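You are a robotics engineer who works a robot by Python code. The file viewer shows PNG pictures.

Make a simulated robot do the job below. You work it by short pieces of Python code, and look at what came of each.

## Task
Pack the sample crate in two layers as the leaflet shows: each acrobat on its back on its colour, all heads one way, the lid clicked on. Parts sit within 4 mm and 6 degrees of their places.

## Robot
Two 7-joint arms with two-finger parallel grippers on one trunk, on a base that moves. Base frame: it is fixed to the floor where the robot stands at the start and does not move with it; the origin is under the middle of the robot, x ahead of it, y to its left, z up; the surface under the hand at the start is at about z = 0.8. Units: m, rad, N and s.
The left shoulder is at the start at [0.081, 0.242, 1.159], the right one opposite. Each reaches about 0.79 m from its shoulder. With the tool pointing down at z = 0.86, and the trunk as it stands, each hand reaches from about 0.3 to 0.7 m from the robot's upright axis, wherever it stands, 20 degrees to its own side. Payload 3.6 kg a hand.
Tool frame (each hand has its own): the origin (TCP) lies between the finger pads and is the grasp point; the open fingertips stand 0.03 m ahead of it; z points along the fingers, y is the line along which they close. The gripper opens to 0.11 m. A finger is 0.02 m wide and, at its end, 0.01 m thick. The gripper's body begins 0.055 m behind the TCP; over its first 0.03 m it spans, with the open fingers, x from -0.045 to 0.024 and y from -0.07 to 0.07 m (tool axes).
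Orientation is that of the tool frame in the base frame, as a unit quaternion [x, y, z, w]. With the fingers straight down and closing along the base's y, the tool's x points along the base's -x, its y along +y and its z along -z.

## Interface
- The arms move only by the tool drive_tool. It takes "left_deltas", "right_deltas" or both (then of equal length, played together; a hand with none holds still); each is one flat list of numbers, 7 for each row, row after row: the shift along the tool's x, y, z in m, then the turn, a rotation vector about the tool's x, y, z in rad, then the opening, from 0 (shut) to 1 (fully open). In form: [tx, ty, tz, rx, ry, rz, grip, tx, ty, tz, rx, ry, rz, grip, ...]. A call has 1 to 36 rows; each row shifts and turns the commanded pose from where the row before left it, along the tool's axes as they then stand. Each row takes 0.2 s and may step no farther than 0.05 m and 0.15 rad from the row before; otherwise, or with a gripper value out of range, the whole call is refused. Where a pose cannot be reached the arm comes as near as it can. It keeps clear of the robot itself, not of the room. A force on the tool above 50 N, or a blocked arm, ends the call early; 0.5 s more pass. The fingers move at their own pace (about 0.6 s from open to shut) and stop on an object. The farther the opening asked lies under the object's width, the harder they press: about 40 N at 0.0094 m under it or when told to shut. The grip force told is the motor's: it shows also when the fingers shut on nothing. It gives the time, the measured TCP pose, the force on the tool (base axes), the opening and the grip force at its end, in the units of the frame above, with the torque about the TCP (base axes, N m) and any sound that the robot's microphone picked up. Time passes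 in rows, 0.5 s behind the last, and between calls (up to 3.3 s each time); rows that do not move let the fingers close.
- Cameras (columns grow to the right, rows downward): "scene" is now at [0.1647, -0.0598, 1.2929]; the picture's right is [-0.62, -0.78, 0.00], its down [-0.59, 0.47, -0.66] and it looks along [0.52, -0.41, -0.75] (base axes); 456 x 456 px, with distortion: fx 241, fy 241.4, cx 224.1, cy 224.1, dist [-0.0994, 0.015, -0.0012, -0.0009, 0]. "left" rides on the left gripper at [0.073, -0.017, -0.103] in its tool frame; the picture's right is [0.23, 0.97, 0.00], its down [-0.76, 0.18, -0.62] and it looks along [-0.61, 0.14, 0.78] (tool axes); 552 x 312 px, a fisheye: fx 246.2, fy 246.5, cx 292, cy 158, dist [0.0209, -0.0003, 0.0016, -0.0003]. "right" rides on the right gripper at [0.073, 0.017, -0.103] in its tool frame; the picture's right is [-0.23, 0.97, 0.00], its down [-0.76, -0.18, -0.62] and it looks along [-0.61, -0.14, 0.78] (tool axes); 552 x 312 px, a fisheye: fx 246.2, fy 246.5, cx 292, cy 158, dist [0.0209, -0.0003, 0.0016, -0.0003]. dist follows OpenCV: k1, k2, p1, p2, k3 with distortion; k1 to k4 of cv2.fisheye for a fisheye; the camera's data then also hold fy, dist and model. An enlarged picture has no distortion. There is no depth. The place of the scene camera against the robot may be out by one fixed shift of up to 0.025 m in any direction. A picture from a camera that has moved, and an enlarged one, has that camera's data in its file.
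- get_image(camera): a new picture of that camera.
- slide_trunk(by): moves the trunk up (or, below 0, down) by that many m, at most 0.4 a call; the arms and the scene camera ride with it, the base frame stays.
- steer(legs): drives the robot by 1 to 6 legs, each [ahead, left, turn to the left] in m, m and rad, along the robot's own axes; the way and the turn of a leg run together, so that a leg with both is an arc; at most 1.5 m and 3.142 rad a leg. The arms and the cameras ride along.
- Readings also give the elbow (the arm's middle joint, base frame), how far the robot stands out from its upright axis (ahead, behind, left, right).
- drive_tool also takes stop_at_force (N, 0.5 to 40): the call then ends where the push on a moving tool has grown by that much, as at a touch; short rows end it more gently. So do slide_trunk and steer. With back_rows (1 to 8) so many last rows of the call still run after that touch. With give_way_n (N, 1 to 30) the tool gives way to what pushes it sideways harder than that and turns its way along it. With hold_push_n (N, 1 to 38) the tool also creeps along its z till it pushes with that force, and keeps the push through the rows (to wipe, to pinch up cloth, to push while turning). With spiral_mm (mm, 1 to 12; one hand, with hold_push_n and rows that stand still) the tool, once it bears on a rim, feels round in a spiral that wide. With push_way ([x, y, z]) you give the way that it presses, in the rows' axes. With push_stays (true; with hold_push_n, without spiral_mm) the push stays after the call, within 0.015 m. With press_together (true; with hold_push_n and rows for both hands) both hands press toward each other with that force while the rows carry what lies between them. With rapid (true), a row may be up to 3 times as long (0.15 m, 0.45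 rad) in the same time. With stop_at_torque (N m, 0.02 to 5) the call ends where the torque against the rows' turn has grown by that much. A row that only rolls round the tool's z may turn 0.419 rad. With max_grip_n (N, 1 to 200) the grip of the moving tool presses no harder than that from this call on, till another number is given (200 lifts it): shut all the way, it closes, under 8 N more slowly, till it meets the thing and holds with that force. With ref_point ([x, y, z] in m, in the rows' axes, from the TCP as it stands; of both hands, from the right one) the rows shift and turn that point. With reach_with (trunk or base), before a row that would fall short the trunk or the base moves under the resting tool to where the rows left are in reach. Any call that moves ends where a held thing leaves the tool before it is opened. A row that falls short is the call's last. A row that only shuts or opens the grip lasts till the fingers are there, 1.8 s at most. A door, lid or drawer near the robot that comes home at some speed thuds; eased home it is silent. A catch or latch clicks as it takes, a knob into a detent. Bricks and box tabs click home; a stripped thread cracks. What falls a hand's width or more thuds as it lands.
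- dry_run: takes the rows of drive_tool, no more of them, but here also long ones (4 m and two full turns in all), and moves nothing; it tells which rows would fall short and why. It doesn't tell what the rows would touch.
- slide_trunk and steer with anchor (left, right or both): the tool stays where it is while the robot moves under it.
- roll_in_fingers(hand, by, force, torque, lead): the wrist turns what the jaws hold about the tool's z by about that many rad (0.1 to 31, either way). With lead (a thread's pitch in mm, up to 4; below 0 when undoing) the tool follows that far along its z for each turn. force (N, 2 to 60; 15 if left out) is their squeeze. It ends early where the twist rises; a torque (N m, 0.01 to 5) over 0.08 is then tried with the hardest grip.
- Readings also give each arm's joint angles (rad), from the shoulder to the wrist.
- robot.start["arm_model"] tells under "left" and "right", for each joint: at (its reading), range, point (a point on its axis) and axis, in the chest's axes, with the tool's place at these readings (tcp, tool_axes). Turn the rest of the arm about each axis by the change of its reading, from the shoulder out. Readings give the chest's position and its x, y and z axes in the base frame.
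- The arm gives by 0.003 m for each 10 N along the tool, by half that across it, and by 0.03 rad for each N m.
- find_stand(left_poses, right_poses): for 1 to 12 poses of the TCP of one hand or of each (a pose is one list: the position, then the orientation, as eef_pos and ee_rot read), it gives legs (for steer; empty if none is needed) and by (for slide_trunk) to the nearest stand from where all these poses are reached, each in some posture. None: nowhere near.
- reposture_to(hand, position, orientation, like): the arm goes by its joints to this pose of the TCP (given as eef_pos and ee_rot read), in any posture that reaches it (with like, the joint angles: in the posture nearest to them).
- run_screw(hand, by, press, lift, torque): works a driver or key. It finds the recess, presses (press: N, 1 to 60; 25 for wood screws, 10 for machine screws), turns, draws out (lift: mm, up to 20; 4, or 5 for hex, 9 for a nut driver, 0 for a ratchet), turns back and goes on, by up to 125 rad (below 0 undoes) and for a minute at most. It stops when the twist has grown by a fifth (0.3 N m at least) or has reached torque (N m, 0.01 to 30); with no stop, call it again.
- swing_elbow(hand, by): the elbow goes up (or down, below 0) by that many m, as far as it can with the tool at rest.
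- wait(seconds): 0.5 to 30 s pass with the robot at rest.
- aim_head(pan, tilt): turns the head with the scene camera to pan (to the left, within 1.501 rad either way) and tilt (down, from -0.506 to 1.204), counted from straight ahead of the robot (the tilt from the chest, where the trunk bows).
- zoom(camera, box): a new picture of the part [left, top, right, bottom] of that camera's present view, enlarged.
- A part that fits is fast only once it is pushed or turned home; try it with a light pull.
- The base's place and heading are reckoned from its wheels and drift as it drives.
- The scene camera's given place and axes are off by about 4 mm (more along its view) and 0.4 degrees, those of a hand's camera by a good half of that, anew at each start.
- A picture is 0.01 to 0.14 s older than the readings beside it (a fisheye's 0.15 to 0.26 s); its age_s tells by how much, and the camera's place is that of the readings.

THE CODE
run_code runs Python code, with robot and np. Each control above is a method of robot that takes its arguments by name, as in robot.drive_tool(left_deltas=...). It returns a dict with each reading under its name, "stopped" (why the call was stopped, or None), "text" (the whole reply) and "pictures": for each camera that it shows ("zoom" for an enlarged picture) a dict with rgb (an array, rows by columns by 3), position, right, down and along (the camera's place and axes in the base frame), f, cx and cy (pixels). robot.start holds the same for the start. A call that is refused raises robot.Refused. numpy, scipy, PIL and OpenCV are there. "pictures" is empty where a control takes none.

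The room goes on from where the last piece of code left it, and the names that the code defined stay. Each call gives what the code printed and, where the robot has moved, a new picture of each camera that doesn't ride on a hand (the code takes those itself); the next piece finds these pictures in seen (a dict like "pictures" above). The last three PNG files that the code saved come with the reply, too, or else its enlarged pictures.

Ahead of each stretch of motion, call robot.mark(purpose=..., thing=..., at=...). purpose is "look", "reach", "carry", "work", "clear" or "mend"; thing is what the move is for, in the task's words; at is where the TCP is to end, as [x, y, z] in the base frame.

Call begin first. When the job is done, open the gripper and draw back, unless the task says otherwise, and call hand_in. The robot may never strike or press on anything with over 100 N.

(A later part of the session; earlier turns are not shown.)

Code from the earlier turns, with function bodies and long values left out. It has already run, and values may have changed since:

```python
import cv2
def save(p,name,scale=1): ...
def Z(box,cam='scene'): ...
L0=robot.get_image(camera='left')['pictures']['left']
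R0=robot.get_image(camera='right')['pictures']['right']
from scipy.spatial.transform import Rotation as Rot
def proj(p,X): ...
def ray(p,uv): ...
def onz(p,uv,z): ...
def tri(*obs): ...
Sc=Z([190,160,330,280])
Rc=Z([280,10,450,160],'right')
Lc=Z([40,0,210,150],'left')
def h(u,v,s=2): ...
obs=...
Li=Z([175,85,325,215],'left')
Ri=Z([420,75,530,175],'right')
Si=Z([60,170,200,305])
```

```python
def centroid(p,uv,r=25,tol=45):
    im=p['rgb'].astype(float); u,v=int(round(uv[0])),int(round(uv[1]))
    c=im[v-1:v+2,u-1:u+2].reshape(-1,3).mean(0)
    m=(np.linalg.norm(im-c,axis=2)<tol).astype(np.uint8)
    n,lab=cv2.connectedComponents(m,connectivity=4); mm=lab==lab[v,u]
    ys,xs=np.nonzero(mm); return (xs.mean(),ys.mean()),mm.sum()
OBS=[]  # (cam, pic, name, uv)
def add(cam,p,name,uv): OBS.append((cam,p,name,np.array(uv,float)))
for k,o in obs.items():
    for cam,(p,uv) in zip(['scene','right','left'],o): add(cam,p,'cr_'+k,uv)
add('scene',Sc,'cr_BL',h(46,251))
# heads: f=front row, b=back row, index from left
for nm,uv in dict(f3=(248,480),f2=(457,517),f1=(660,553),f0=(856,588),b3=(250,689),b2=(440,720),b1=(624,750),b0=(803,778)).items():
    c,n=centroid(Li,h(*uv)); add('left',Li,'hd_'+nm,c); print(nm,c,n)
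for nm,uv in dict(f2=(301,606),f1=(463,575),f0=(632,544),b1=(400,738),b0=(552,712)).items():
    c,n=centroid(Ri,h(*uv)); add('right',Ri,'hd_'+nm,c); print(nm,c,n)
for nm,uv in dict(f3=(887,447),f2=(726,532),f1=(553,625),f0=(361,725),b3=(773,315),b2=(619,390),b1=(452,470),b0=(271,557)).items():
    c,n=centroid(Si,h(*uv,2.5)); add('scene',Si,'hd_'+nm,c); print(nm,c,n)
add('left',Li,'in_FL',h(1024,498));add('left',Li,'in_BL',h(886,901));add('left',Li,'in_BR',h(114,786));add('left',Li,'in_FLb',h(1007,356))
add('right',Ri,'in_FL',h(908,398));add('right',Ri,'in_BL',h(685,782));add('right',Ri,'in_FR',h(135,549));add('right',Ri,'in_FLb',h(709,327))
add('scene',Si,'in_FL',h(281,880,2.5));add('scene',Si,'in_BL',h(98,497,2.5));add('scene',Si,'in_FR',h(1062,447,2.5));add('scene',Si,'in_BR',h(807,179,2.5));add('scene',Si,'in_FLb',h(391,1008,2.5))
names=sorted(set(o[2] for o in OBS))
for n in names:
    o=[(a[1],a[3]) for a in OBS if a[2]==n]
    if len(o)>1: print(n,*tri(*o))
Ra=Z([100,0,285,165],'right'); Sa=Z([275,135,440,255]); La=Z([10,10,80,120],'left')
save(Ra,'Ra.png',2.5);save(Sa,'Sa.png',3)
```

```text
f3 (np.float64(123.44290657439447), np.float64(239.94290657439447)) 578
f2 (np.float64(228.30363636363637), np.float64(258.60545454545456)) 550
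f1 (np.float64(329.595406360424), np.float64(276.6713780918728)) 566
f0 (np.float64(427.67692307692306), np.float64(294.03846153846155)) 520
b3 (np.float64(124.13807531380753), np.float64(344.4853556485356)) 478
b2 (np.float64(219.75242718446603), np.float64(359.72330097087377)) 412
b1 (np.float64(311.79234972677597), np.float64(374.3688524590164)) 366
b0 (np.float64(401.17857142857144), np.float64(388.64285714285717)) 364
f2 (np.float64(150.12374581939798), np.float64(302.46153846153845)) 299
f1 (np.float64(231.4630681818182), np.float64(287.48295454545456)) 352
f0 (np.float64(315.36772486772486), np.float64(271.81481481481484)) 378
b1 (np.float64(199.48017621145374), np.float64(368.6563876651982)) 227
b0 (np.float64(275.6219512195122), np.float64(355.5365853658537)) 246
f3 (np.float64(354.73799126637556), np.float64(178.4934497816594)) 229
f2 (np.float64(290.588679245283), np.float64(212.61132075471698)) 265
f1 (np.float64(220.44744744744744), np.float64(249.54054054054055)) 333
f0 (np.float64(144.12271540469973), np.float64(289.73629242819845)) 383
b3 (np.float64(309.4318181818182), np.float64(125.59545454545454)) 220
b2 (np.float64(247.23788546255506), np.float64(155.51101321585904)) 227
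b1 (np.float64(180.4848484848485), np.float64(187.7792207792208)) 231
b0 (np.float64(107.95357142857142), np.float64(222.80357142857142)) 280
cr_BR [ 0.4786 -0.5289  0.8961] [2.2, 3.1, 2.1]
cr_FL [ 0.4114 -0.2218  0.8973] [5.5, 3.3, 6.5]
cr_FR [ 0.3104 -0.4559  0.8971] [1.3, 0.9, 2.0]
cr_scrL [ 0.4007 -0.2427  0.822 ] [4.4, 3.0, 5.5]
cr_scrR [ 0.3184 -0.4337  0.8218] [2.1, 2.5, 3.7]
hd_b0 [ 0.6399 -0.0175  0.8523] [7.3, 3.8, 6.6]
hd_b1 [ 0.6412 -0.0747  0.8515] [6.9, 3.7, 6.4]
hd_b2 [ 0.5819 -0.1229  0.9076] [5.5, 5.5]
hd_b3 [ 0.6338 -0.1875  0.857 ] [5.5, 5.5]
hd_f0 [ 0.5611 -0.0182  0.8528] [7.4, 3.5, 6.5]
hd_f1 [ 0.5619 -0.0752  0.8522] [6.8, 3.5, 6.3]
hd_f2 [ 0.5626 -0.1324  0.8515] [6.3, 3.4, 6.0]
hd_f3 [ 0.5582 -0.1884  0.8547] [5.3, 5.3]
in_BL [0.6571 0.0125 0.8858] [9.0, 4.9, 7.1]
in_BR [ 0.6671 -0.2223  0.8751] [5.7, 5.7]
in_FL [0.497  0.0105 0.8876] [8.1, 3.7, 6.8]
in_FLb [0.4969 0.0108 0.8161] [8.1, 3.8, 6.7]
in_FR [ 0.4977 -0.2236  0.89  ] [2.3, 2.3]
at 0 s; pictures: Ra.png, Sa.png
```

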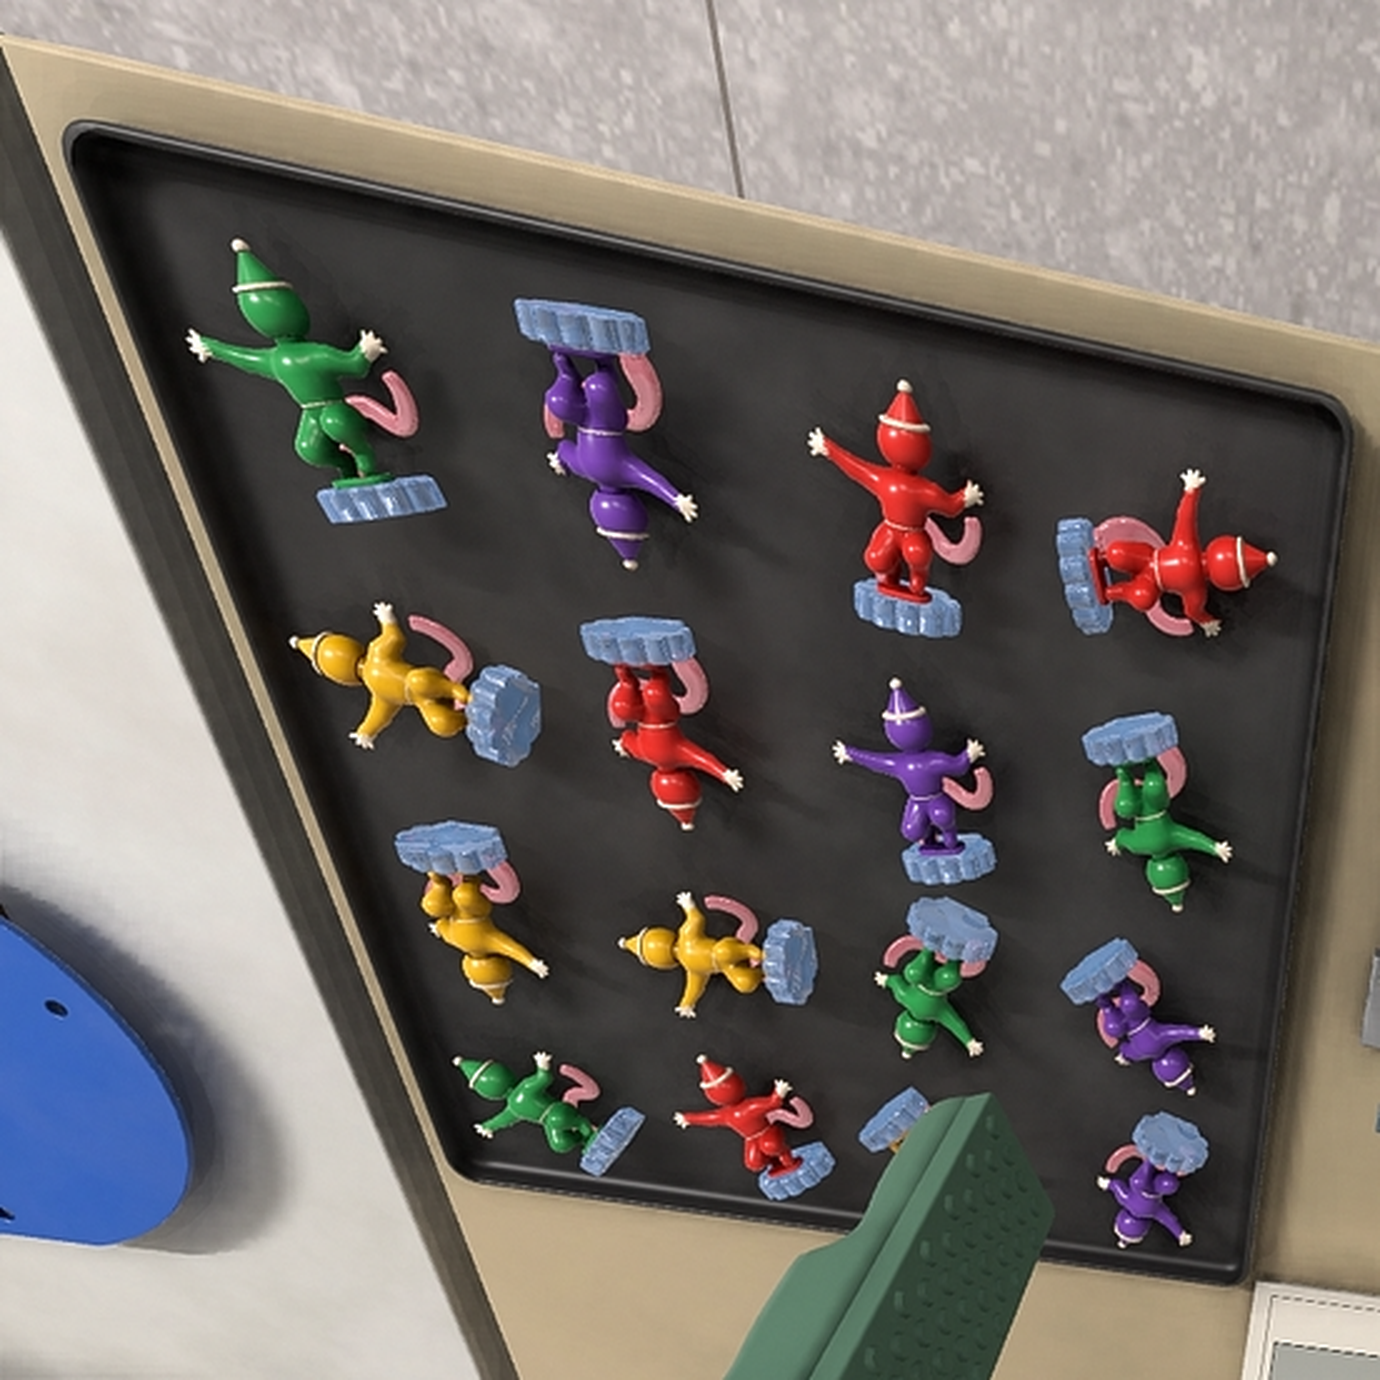

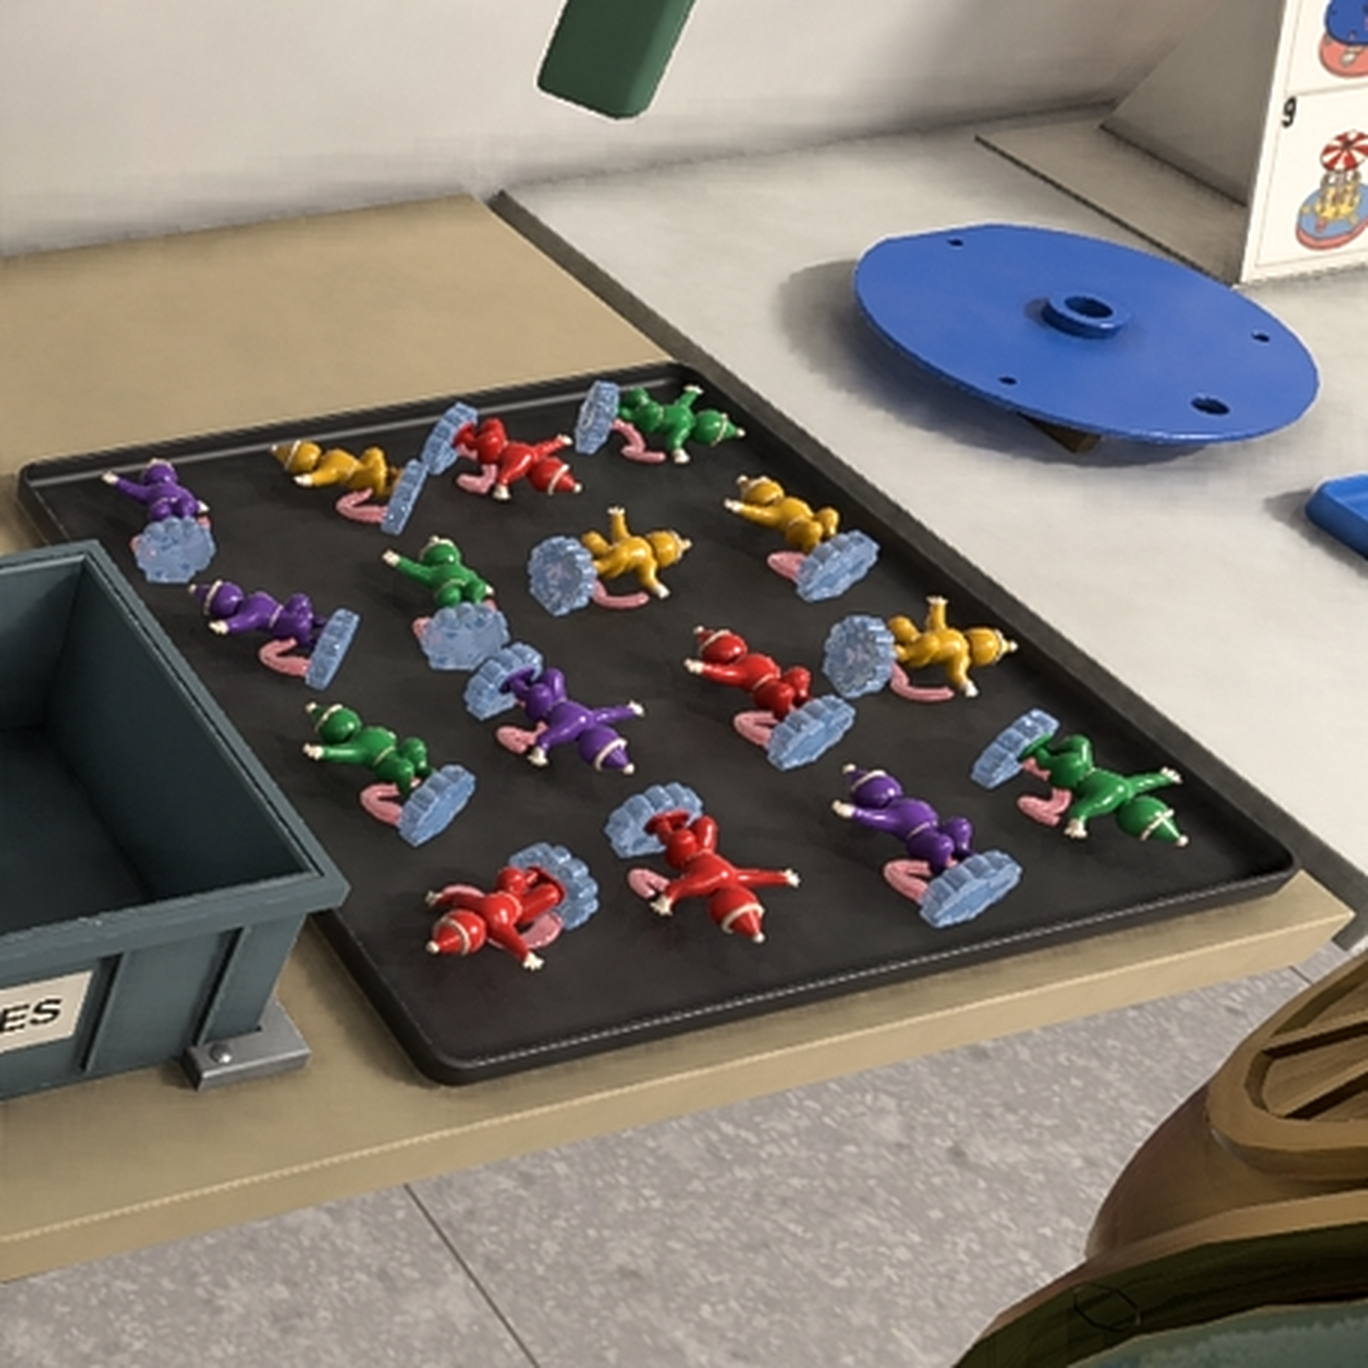

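```python
KR={(0,0):[(1271,559),(1192,481),(1212,627)],(0,1):[(904,386),(818,440),(973,493)],(0,2):[(630,565),(686,506),(555,463)],(0,3):[(239,245),(199,346),(372,345)],
(1,0):[(1177,908),(1222,850),None],(1,1):[(895,683),(841,751),(975,750)],(1,2):[(687,826),(734,780),None],(1,3):[(294,641),(363,739),(384,613)],
(2,0):[(1192,1091),(1206,1034),None],(2,1):[(905,1055),(975,1048),(881,979)],(2,2):[(623,943),(687,1010),(685,900)],(2,3):[(499,1001),(541,969),None],
(3,0):[(1122,1245),(1185,1239),(1103,1183)],(3,2):[(702,1059),(681,1119),(783,1088)],(3,3):[(458,1061),(483,1131),(542,1060)]}
KS={(0,0):[(432,947),(532,962),None],(0,1):[(758,938),(792,878),(662,905)],(0,2):[(848,769),(843,809),None],(0,3):[(1183,841),(1172,776),(1076,829)],
(1,0):[(309,706),(313,751),None],(1,1):[(629,769),(636,709),(539,757)],(1,2):[(698,630),(693,665),None],(1,3):[(1011,645),(937,602),(969,689)],
(2,0):[(194,588),(218,627),None],(2,1):[(436,539),(390,557),None],(2,2):[(687,543),(616,511),(660,592)],(2,3):[(742,479),(731,505),None],
(3,0):[None,(109,478),None],(3,1):[(275,449),(303,481),None],(3,2):[(577,489),(565,441),(502,492)],(3,3):[(741,433),(693,389),(681,456)]}
COL={(0,0):'red',(0,1):'red',(0,2):'purple',(0,3):'green',(1,0):'green',(1,1):'purple',(1,2):'red',(1,3):'yellow',(2,0):'purple',(2,1):'green',(2,2):'yellow',(2,3):'yellow',(3,0):'purple',(3,1):'yellow',(3,2):'red',(3,3):'green'}
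for k in KR:
    s=''
    for i in range(3):
        if KR[k][i] and KS[k][i]:
            X,e=tri((Ra,h(*KR[k][i],2.5)),(Sa,h(*KS[k][i],3))); s+=f' {X} {e[0]}'
    print(k,s)
S0=robot.start['pictures']['scene']
# close views
tiles=[]
for k in [(0,0),(0,1),(0,2),(0,3)]:
    X=np.mean([onz(Ra,h(*u,2.5),0.835) for u in KR[k][:2]],0)
    c=np.mean([onz(Ra,h(*u,2.5),0.835) for u in KR[k][1:]],0); P=onz(Ra,h(*KR[k][0],2.5),0.835); c=P+(c-P)*1.2
    u=proj(S0,c); tiles.append(Z([u[0]-17,u[1]-17,u[0]+17,u[1]+17])['rgb'])
save(np.vstack([np.hstack(tiles[:2]),np.hstack(tiles[2:])]),'close.png',1.5)
```

```text
(0, 0)  [ 0.3004 -0.5202  0.8331] 0.6 [ 0.2741 -0.5371  0.8369] 0.5
(0, 1)  [ 0.2323 -0.6144  0.8311] 0.2 [ 0.2387 -0.6449  0.8359] 0.1 [ 0.2625 -0.6082  0.8263] 0.0
(0, 2)  [ 0.2555 -0.7268  0.8277] 0.3 [ 0.2449 -0.6955  0.8339] 0.2
(0, 3)  [ 0.1595 -0.7846  0.8288] 0.9 [ 0.1764 -0.8128  0.8321] 0.8 [ 0.1869 -0.7687  0.8232] 0.9
(1, 0)  [ 0.4054 -0.5916  0.8309] 1.0 [ 0.386  -0.566   0.8359] 1.0
(1, 1)  [ 0.3075 -0.6588  0.8296] 0.3 [ 0.323  -0.6867  0.8335] 0.3 [ 0.3348 -0.6438  0.8248] 0.9
(1, 2)  [ 0.3357 -0.76    0.8272] 0.1 [ 0.3236 -0.7301  0.8324] 0.3
(1, 3)  [ 0.2501 -0.8541  0.8259] 0.9 [ 0.2821 -0.8529  0.829 ] 0.4 [ 0.2495 -0.8226  0.8198] 0.6
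(2, 0)  [ 0.482  -0.6132  0.8326] 2.2 [ 0.4569 -0.5975  0.8351] 1.6
(2, 1)  [ 0.4405 -0.7267  0.8288] 1.7 [ 0.4423 -0.6939  0.8333] 1.5
(2, 2)  [ 0.3711 -0.8137  0.8259] 0.6 [ 0.4009 -0.8021  0.8314] 0.9 [ 0.363  -0.7841  0.8186] 0.5
(2, 3)  [ 0.3824 -0.8816  0.8238] 0.8 [ 0.3728 -0.8511  0.8283] 0.6
(3, 0)  [ 0.555  -0.6424  0.8354] 2.5
(3, 2)  [ 0.4251 -0.8151  0.8243] 1.2 [ 0.4478 -0.8385  0.8283] 1.5 [ 0.447  -0.7913  0.8213] 1.5
(3, 3)  [ 0.4034 -0.9207  0.8215] 1.1 [ 0.4353 -0.9311  0.8254] 0.9 [ 0.4133 -0.8897  0.8165] 0.8
at 0 s; pictures: close.png
```

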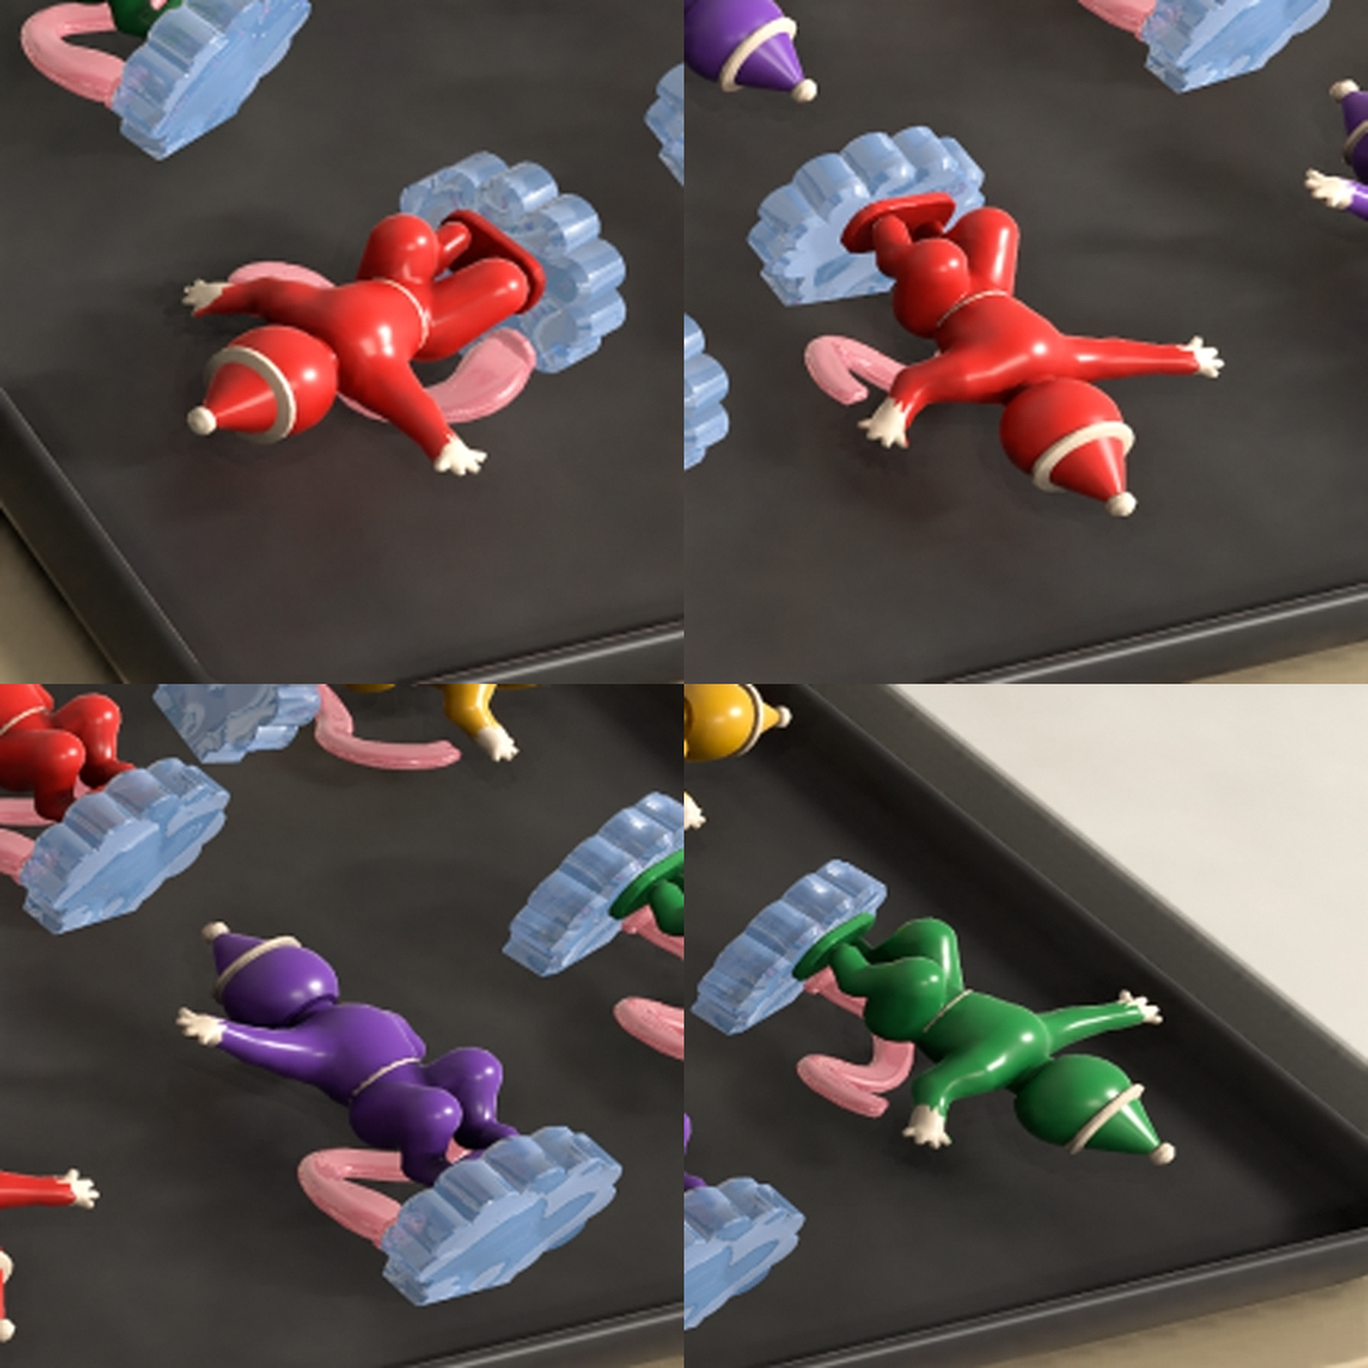

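```python
from scipy.optimize import least_squares
def corr(p,c):
    # c: 3 rot (camera axes), 3 shift (camera axes)
    R=np.stack([p['right'],p['down'],p['along']],1); U,_,Vt=np.linalg.svd(R); R=U@Vt
    R2=R@Rot.from_rotvec(c[:3]).as_matrix()
    q=dict(p); q['position']=p['position']+R@c[3:6]; q['right'],q['down'],q['along']=R2.T; return q
def R2z(a): c,s=np.cos(a),np.sin(a); return np.array([[c,-s,0],[s,c,0],[0,0,1.]])
# sharper keypoints from per-acrobat zooms
def whiteblob(p,uv,rad):
    im=p['rgb'].astype(float); mn=im.min(2); sat=im.max(2)-mn
    yy,xx=np.mgrid[:im.shape[0],:im.shape[1]]
    uv=np.array(uv,float)
    for it in range(3):
        m=(mn>105)&(sat<70)&(im[...,0]>=im[...,2]-3)&((xx-uv[0])**2+(yy-uv[1])**2<rad*rad)
        if m.sum()<4: return None
        uv=np.array([xx[m].mean(),yy[m].mean()])
    return uv
AOBS=[]; APIC={}
for k in COL:
    for cam,K,P0,Pz,s,half in [('right',KR,R0,Ra,2.5,22),('scene',KS,S0,Sa,3,19)]:
        if k not in K: continue
        pts=[None if u is None else onz(Pz,h(*u,s),0.83) for u in K[k]]
        good=[x for x in pts if x is not None]
        c=np.mean(good,0)
        if pts[0] is not None: 
            d=pts[1]-pts[0]; c=pts[0]+R2z(np.radians(42))@d*0.95
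        u=proj(P0,c); p=Z([u[0]-half,u[1]-half,u[0]+half,u[1]+half],cam); APIC[k,cam]=p
        for i,x in enumerate(pts):
            if x is None: continue
            pxmm=p['f']/((x-p['position'])@p['along'])/1000
            uv=whiteblob(p,proj(p,x),[2.0,3.6,3.6][i]*pxmm)
            if uv is not None and 5<uv.min() and uv.max()<p['rgb'].shape[0]-5: AOBS.append((cam,p,k,i,uv))
def mosaic(ims,n,sz=300):
    ims=[cv2.resize(i,(sz,sz),interpolation=cv2.INTER_AREA) for i in ims]
    while len(ims)%n: ims.append(np.zeros_like(ims[0]))
    return np.vstack([np.hstack(ims[i:i+n]) for i in range(0,len(ims),n)])
for cam in ['right','scene']:
    ims=[]
    for k in COL:
        if (k,cam) not in APIC: continue
        im=APIC[k,cam]['rgb'].copy()
        for o in AOBS:
            if o[0]==cam and o[2]==k: cv2.circle(im,tuple(int(round(x)) for x in o[4]),3,(0,0,255),-1)
        ims.append(im)
    save(mosaic(ims,4,380),f'kp_{cam}.png')
```

```text
at 0 s; pictures: kp_right.png, kp_scene.png
```

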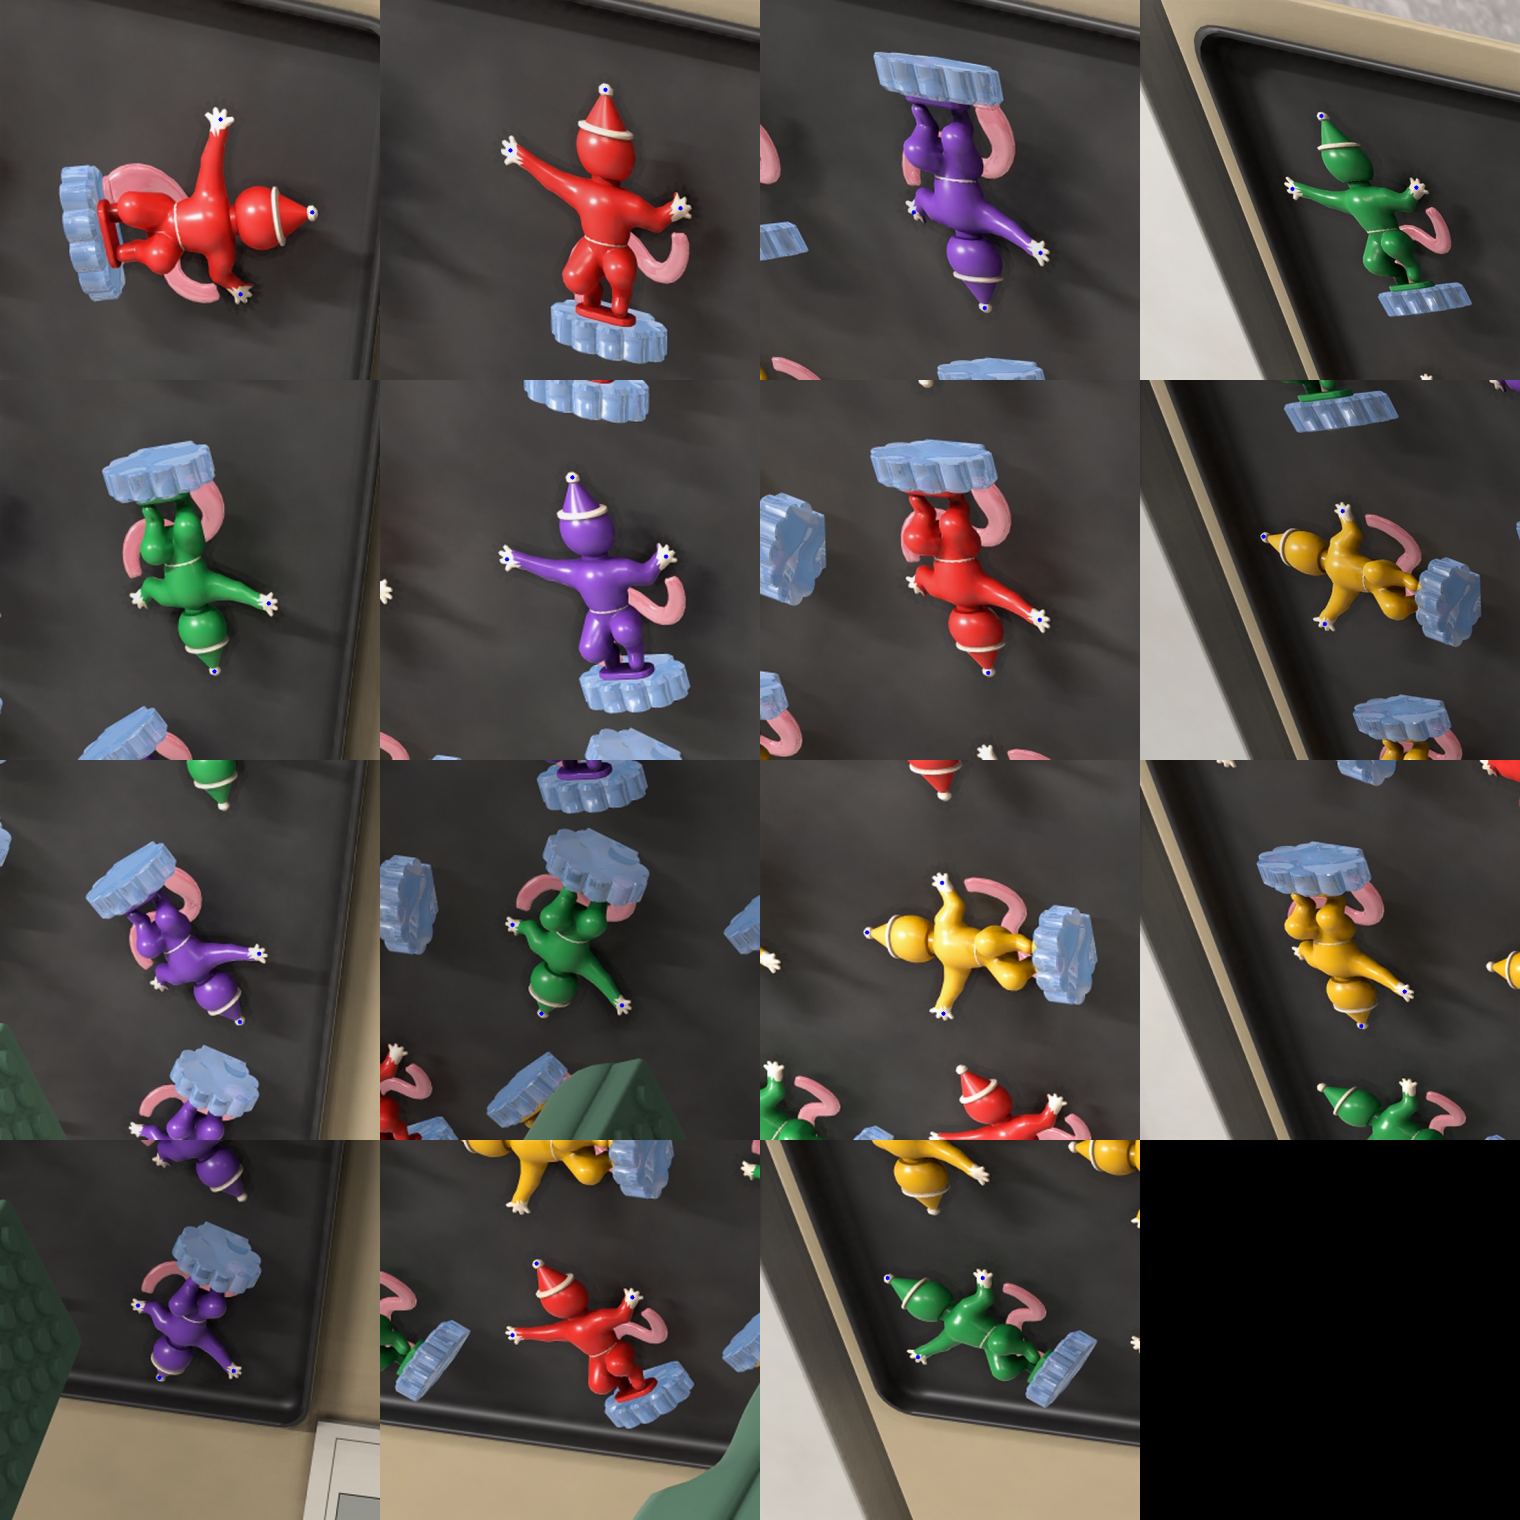

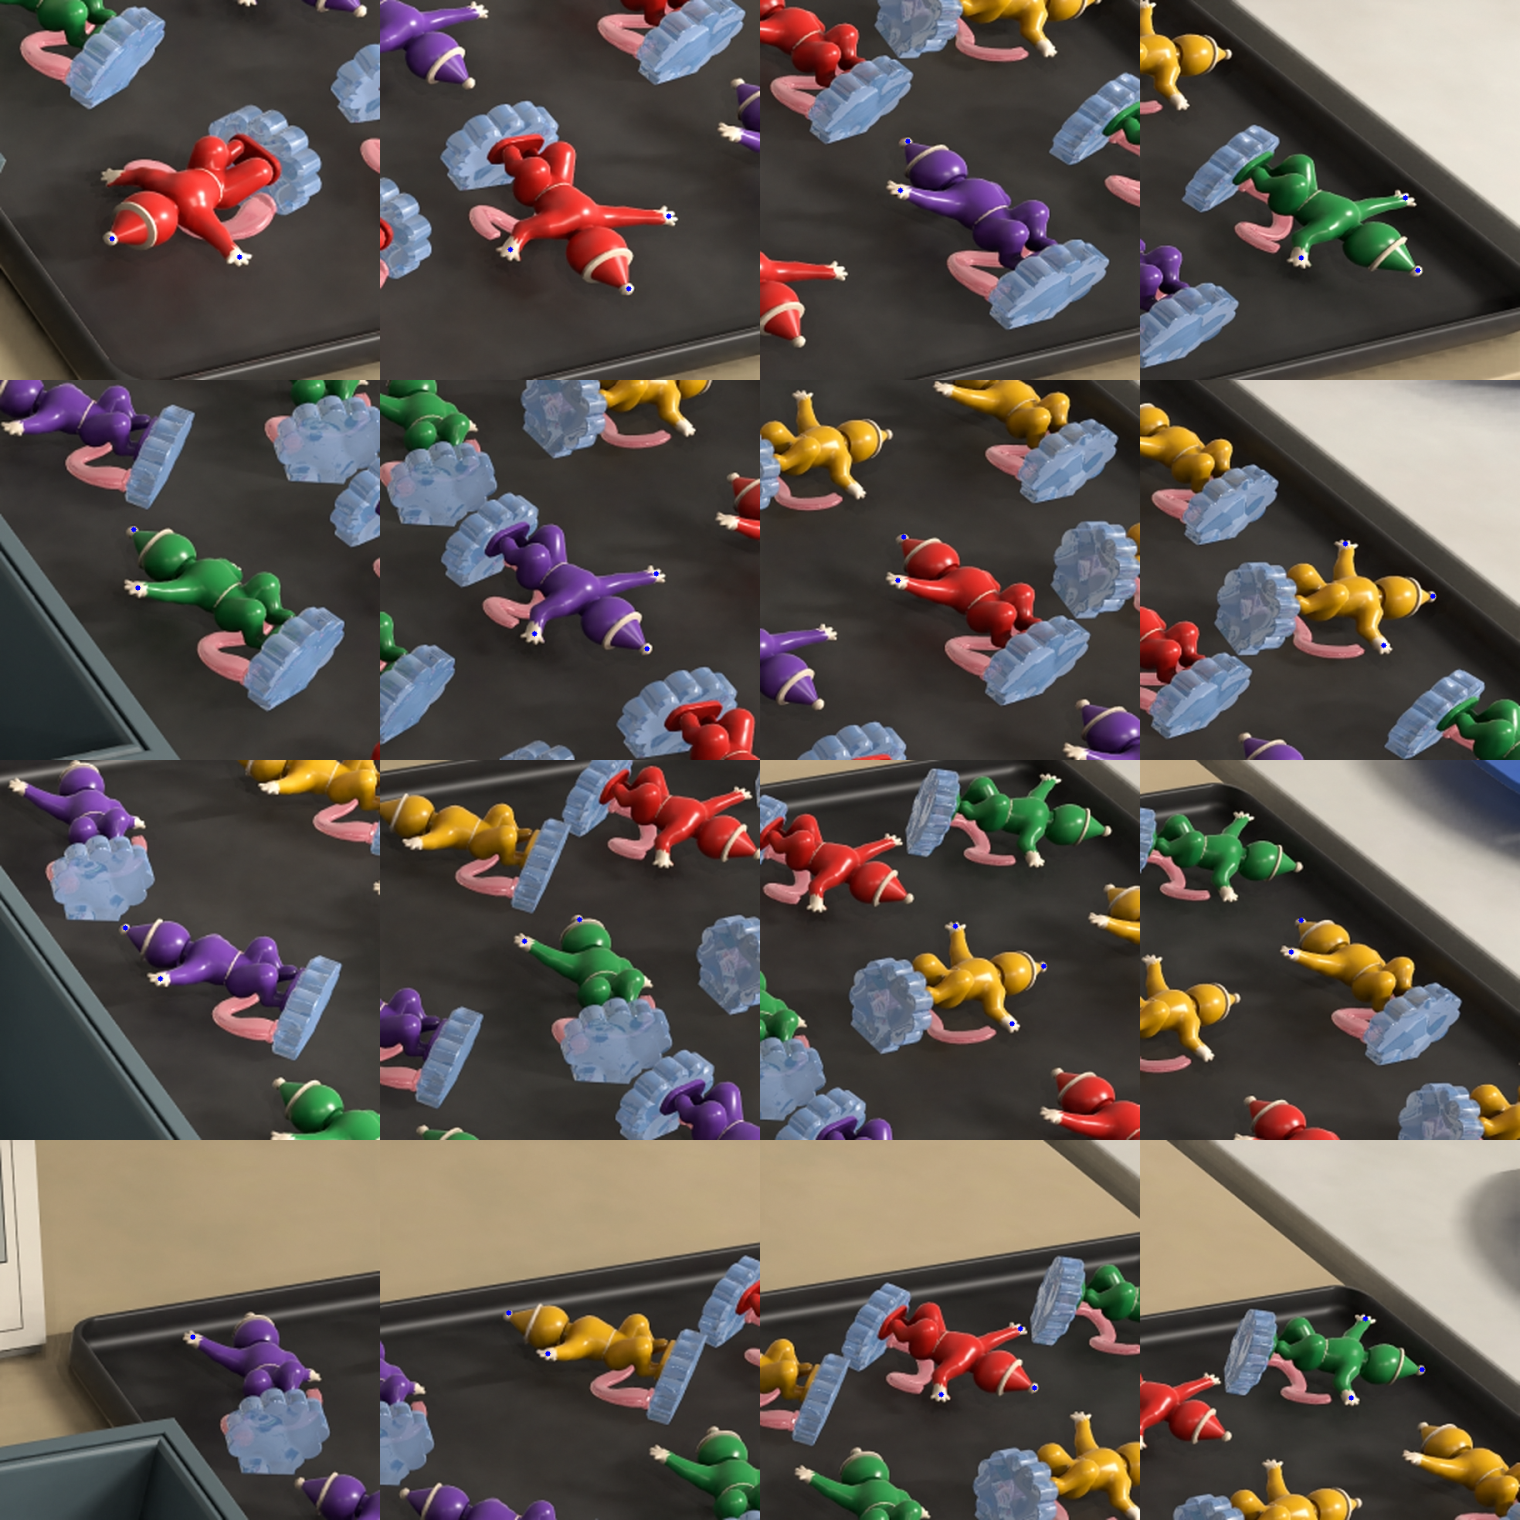

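```python
keys=list(COL)
def unpack(x):
    d={}; i=0
    for c in ['left','right','scene']: d[c]=x[i:i+6]; i+=6
    d['crate']=x[i:i+6]; i+=6      # cx cy yaw L W ztop ; local x = right, y = away from label
    d['ins']=x[i:i+11]; i+=11      # cx cy yaw L W ztop zbot pitch yf yb zfloor
    d['scr']=x[i:i+6]; i+=6
    d['shape']=x[i:i+6]; i+=6      # zP, HLx, HLz, HSx,HSy,HSz   (HLy fixed)
    d['ac']=x[i:].reshape(-1,3); return d
HLY=-0.0200
def shape_pts(s): return np.array([[0,0,s[0]],[s[1],HLY,s[2]],[s[3],s[4],s[5]]])
def loc(c,p): return R2z(c[2])@np.array(p,float)+np.array([c[0],c[1],0])
SG={'FL':(-1,-1),'FR':(1,-1),'BL':(-1,1),'BR':(1,1)}
def named(d,n):
    if n=='cr_scrR': return d['scr'][:3]
    if n=='cr_scrL': return d['scr'][3:]
    if n[:3]=='cr_': c=d['crate']; s=SG[n[3:5]]; return loc(c,[s[0]*c[3]/2,s[1]*c[4]/2,c[5]])
    c=d['ins']
    if n[:3]=='in_': s=SG[n[3:5]]; return loc(c,[s[0]*c[3]/2,s[1]*c[4]/2,c[6] if n.endswith('b') else c[5]])
    return loc(c,[(int(n[4])-1.5)*c[7],c[8] if n[3]=='f' else c[9],c[10]])
def angres(p,X,uv): # mm at the point
    z=(X-p['position'])@p['along']; return (proj(p,X)-uv)/p['f']*z*1000
def res(x):
    d=unpack(x); r=[]
    for cam,p,n,uv in OBS: r+=list(angres(corr(p,d[cam]),named(d,n),uv)/0.4)
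    S=shape_pts(d['shape'])
    for cam,p,k,i,uv in AOBS: r+=list(angres(corr(p,d[cam]),loc(d['ac'][keys.index(k)],S[i]),uv)/(0.3 if i==0 else 0.6))
    for c,sr,st in [('left',.003,.002),('right',.003,.002),('scene',.005,.012)]: r+=list(d[c][:3]/sr)+list(d[c][3:]/st)
    return np.array(r)
ac0=[]
for k in keys:
    if k in KR: P=onz(Ra,h(*KR[k][0],2.5),.829); H=onz(Ra,h(*KR[k][1],2.5),.833)
    else: P=onz(Sa,h(*KS[k][0],3),.829); H=onz(Sa,h(*KS[k][1],3),.833)
    d=H-P; ac0+=[P[0],P[1],np.arctan2(d[1],d[0])-np.arctan2(-.02,-.025)]
x0=np.r_[np.zeros(18),.445,-.375,np.radians(-113.4),.257,.184,.896, .578,-.105,np.radians(-90),.232,.16,.888,.815,.057,-.015,.063,.852, .318,-.434,.82,.4,-.242,.82, .829,-.025,.833,.018,-.024,.824,ac0]
sol=least_squares(res,x0,x_scale=0.001,loss='soft_l1'); D0=unpack(sol.x)
r=res(sol.x); print(np.sqrt((r**2).mean()),np.abs(r).max())
for k,v in D0.items(): print(k,v)
print(np.degrees(D0['crate'][2]),np.degrees(D0['ins'][2]))
print(r[:2*len(OBS)].reshape(-1,2).T*.4)
```

```text
0.7810033893305911 5.2172900577482535
left [-0.005  -0.0015  0.0003 -0.0019  0.0004  0.0009]
right [ 0.0035  0.0014 -0.0014  0.0007 -0.0008 -0.0012]
scene [ 0.003   0.0013 -0.0026 -0.0073  0.0043 -0.0119]
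crate [ 0.4456 -0.3731 -1.9784  0.2562  0.1834  0.8972]
ins [ 0.581  -0.0994 -1.563   0.234   0.161   0.8843  0.8122  0.0578 -0.0168  0.0627  0.8506]
scr [ 0.3184 -0.4322  0.8213  0.4013 -0.2399  0.8206]
shape [ 0.8325 -0.0251  0.8368  0.0182 -0.0252  0.8262]
ac [[ 0.2986 -0.5183 -0.1029]
 [ 0.23   -0.6126  1.1127]
 [ 0.2531 -0.7229  4.3698]
 [ 0.1572 -0.7818  1.4655]
 [ 0.4037 -0.5891  4.6795]
 [ 0.3055 -0.6557  1.4074]
 [ 0.3332 -0.7553  4.4358]
 [ 0.2476 -0.8475  2.5361]
 [ 0.4823 -0.6114  5.0414]
 [ 0.4382 -0.7221  3.988 ]
 [ 0.3679 -0.8068  2.7814]
 [ 0.3788 -0.8723  4.3653]
 [ 0.5538 -0.6717  4.02  ]
 [ 0.527  -0.7235  5.0975]
 [ 0.4211 -0.8068  1.6805]
 [ 0.399  -0.9077  2.1905]]
-113.35496279314168 -89.55321415390515
[[ 0.436   0.5101  0.4167  0.1533  0.1432 -1.847  -0.0588 -0.2697 -0.1757  0.0971  0.0325  0.0699  0.3286  0.0709 -0.0235 -0.0748  0.0367  0.0618  0.1214
   0.1087  0.4917  0.1446  0.2231  0.2372 -0.0786 -0.1507  0.0989  0.1947 -0.0801  0.2201  0.0321  0.1462  0.1085 -0.0615  0.1906  0.0451  0.001  -0.1282
  -0.9125 -0.4076 -0.2765 -0.0002 -0.0423  0.2546 -0.1418 -0.4637  0.0279 -0.0374 -0.0085 -0.8035]
 [-0.0685  1.8429 -0.5762  0.543  -0.0188  1.1145  0.2751  0.138   0.1718 -0.0317  0.0748 -0.0498  0.2273  0.0507  0.2849  0.3192 -0.1847 -0.1861 -0.2035
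  -0.1598 -0.2105 -0.1725 -0.0523  0.025   0.3329  0.1023 -0.0217  0.0801  0.1827 -0.2686 -0.3129 -0.234  -0.083   0.0661 -0.0778 -0.1601 -0.2626 -0.0469
   2.0869  1.5572 -0.0714 -0.3775 -0.8285  0.2164 -0.0209  0.285   0.6349  0.1128  0.3273 -0.0962]]
at 0 s; pictures: none, as the robot has not moved
```

```python
import matplotlib; matplotlib.use('Agg'); import matplotlib.pyplot as plt
def fg(im):
    im=im.astype(float); mx=im.max(2); mn=im.min(2)
    return ((mx-mn>26)|(mx>120))
def bodymask(im,col):
    hsv=cv2.cvtColor(im,cv2.COLOR_RGB2HSV).astype(int); H,S,V=hsv[...,0],hsv[...,1],hsv[...,2]
    if col=='red': return ((H<8)|(H>172))&(S>150)&(V>40)
    if col=='green': return (H>50)&(H<85)&(S>90)&(V>25)
    if col=='yellow': return (H>13)&(H<28)&(S>150)&(V>60)
    return (H>122)&(H<145)&(S>90)&(V>30)
gx=np.arange(-.036,.030,.0005); gy=np.arange(-.078,.006,.0005); gz=np.arange(.810,.850,.0005)
G=np.stack(np.meshgrid(gx,gy,gz,indexing='ij'),-1); Gf=G.reshape(-1,3)
miss=np.zeros(len(Gf),int); 
for (k,cam),p in APIC.items():
    if k in [(3,0),(3,1)] and cam=='scene': continue
    a=D0['ac'][keys.index(k)]; q=corr(p,D0[cam])
    uv=np.round(proj(q,Gf@R2z(a[2]).T+[a[0],a[1],0])).astype(int); n=p['rgb'].shape[0]
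    ok=(uv>=0).all(1)&(uv<n).all(1); m=fg(p['rgb']); m=cv2.morphologyEx(m.astype(np.uint8),cv2.MORPH_CLOSE,np.ones((3,3)))>0
    miss[ok]+=~m[uv[ok,1],uv[ok,0]]
VOX=(miss<=2).reshape(G.shape[:3])
fig,ax=plt.subplots(1,3,figsize=(18,8))
top=np.where(VOX.any(2),(VOX*gz).max(2),np.nan)
im=ax[0].imshow(top.T*1000,origin='lower',extent=[gx[0]*1e3,gx[-1]*1e3,gy[0]*1e3,gy[-1]*1e3],cmap='turbo');plt.colorbar(im)
ax[1].imshow(VOX.sum(0),origin='lower',extent=[gz[0]*1e3,gz[-1]*1e3,gy[0]*1e3,gy[-1]*1e3])
ax[2].imshow(VOX.sum(1).T,origin='lower',extent=[gx[0]*1e3,gx[-1]*1e3,gz[0]*1e3,gz[-1]*1e3])
for a in ax:a.grid(alpha=.4)
plt.tight_layout();plt.savefig('vox.png',dpi=90);plt.close()
```

```text
Traceback (most recent call last):
  File "code11", line 1, in <module>
    import matplotlib; matplotlib.use('Agg'); import matplotlib.pyplot as plt
    ^^^^^^^^^^^^^^^^^
ModuleNotFoundError: No module named 'matplotlib'
at 0 s; pictures: none, as the robot has not moved
```

```python
def fg(im):
    im=im.astype(float); mx=im.max(2); mn=im.min(2)
    return ((mx-mn>26)|(mx>120))
def bodymask(im,col):
    hsv=cv2.cvtColor(im,cv2.COLOR_RGB2HSV).astype(int); H,S,V=hsv[...,0],hsv[...,1],hsv[...,2]
    if col=='red': return ((H<8)|(H>172))&(S>150)&(V>40)
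    if col=='green': return (H>50)&(H<85)&(S>90)&(V>25)
    if col=='yellow': return (H>13)&(H<28)&(S>150)&(V>60)
    return (H>122)&(H<145)&(S>90)&(V>30)
gx=np.arange(-.035,.030,.0005); gy=np.arange(-.080,.005,.0005); gz=np.arange(.810,.850,.0005)
G=np.stack(np.meshgrid(gx,gy,gz,indexing='ij'),-1); Gf=G.reshape(-1,3)
def carve(Gf,ac):
    miss=np.zeros(len(Gf),int)
    for (k,cam),p in APIC.items():
        if k in [(3,0),(3,1)] and cam=='scene': continue
        a=ac[keys.index(k)]; q=corr(p,D0[cam])
        uv=np.round(proj(q,Gf@R2z(a[2]).T+[a[0],a[1],0])).astype(int); n=p['rgb'].shape[0]
        ok=(uv>=0).all(1)&(uv<n).all(1); m=fg(p['rgb']); m=cv2.morphologyEx(m.astype(np.uint8),cv2.MORPH_CLOSE,np.ones((3,3)))>0
        miss[ok]+=~m[uv[ok,1],uv[ok,0]]
    return miss
VOX=(carve(Gf,D0['ac'])<=1).reshape(G.shape[:3])
def plot(A,xs,ys,lo,hi,s=5):
    # A[ix,iy]
    v=np.nan_to_num((A-lo)/(hi-lo),nan=0).clip(0,1); im=cv2.applyColorMap((v.T[::-1]*255).astype(np.uint8),cv2.COLORMAP_TURBO)[...,::-1].copy()
    im=cv2.resize(im,None,fx=s,fy=s,interpolation=cv2.INTER_NEAREST)
    for i,x in enumerate(xs):
        if abs(x*200-round(x*200))<1e-3: cv2.line(im,(i*s+s//2,0),(i*s+s//2,im.shape[0]),(160,160,160),1); cv2.putText(im,str(int(round(x*1000))),(i*s,12),0,.4,(255,255,255))
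    for i,y in enumerate(ys[::-1]):
        if abs(y*200-round(y*200))<1e-3: cv2.line(im,(0,i*s+s//2),(im.shape[1],i*s+s//2),(160,160,160),1); cv2.putText(im,str(int(round(y*1000))),(0,i*s),0,.4,(255,255,255))
    return im
def showvox(VOX):
    top=(VOX*gz).max(2)
    a=plot(top,gx,gy,.81,.85); b=plot(VOX.sum(0).T.astype(float),gz,gy,0,60); c=plot(VOX.sum(1).astype(float),gx,gz,0,100)
    c=np.vstack([c,np.zeros((a.shape[0]-c.shape[0],c.shape[1],3),np.uint8)])
    save(np.hstack([a,b,c]),'vox.png')
showvox(VOX)
```

```text
at 0 s; pictures: vox.png
```

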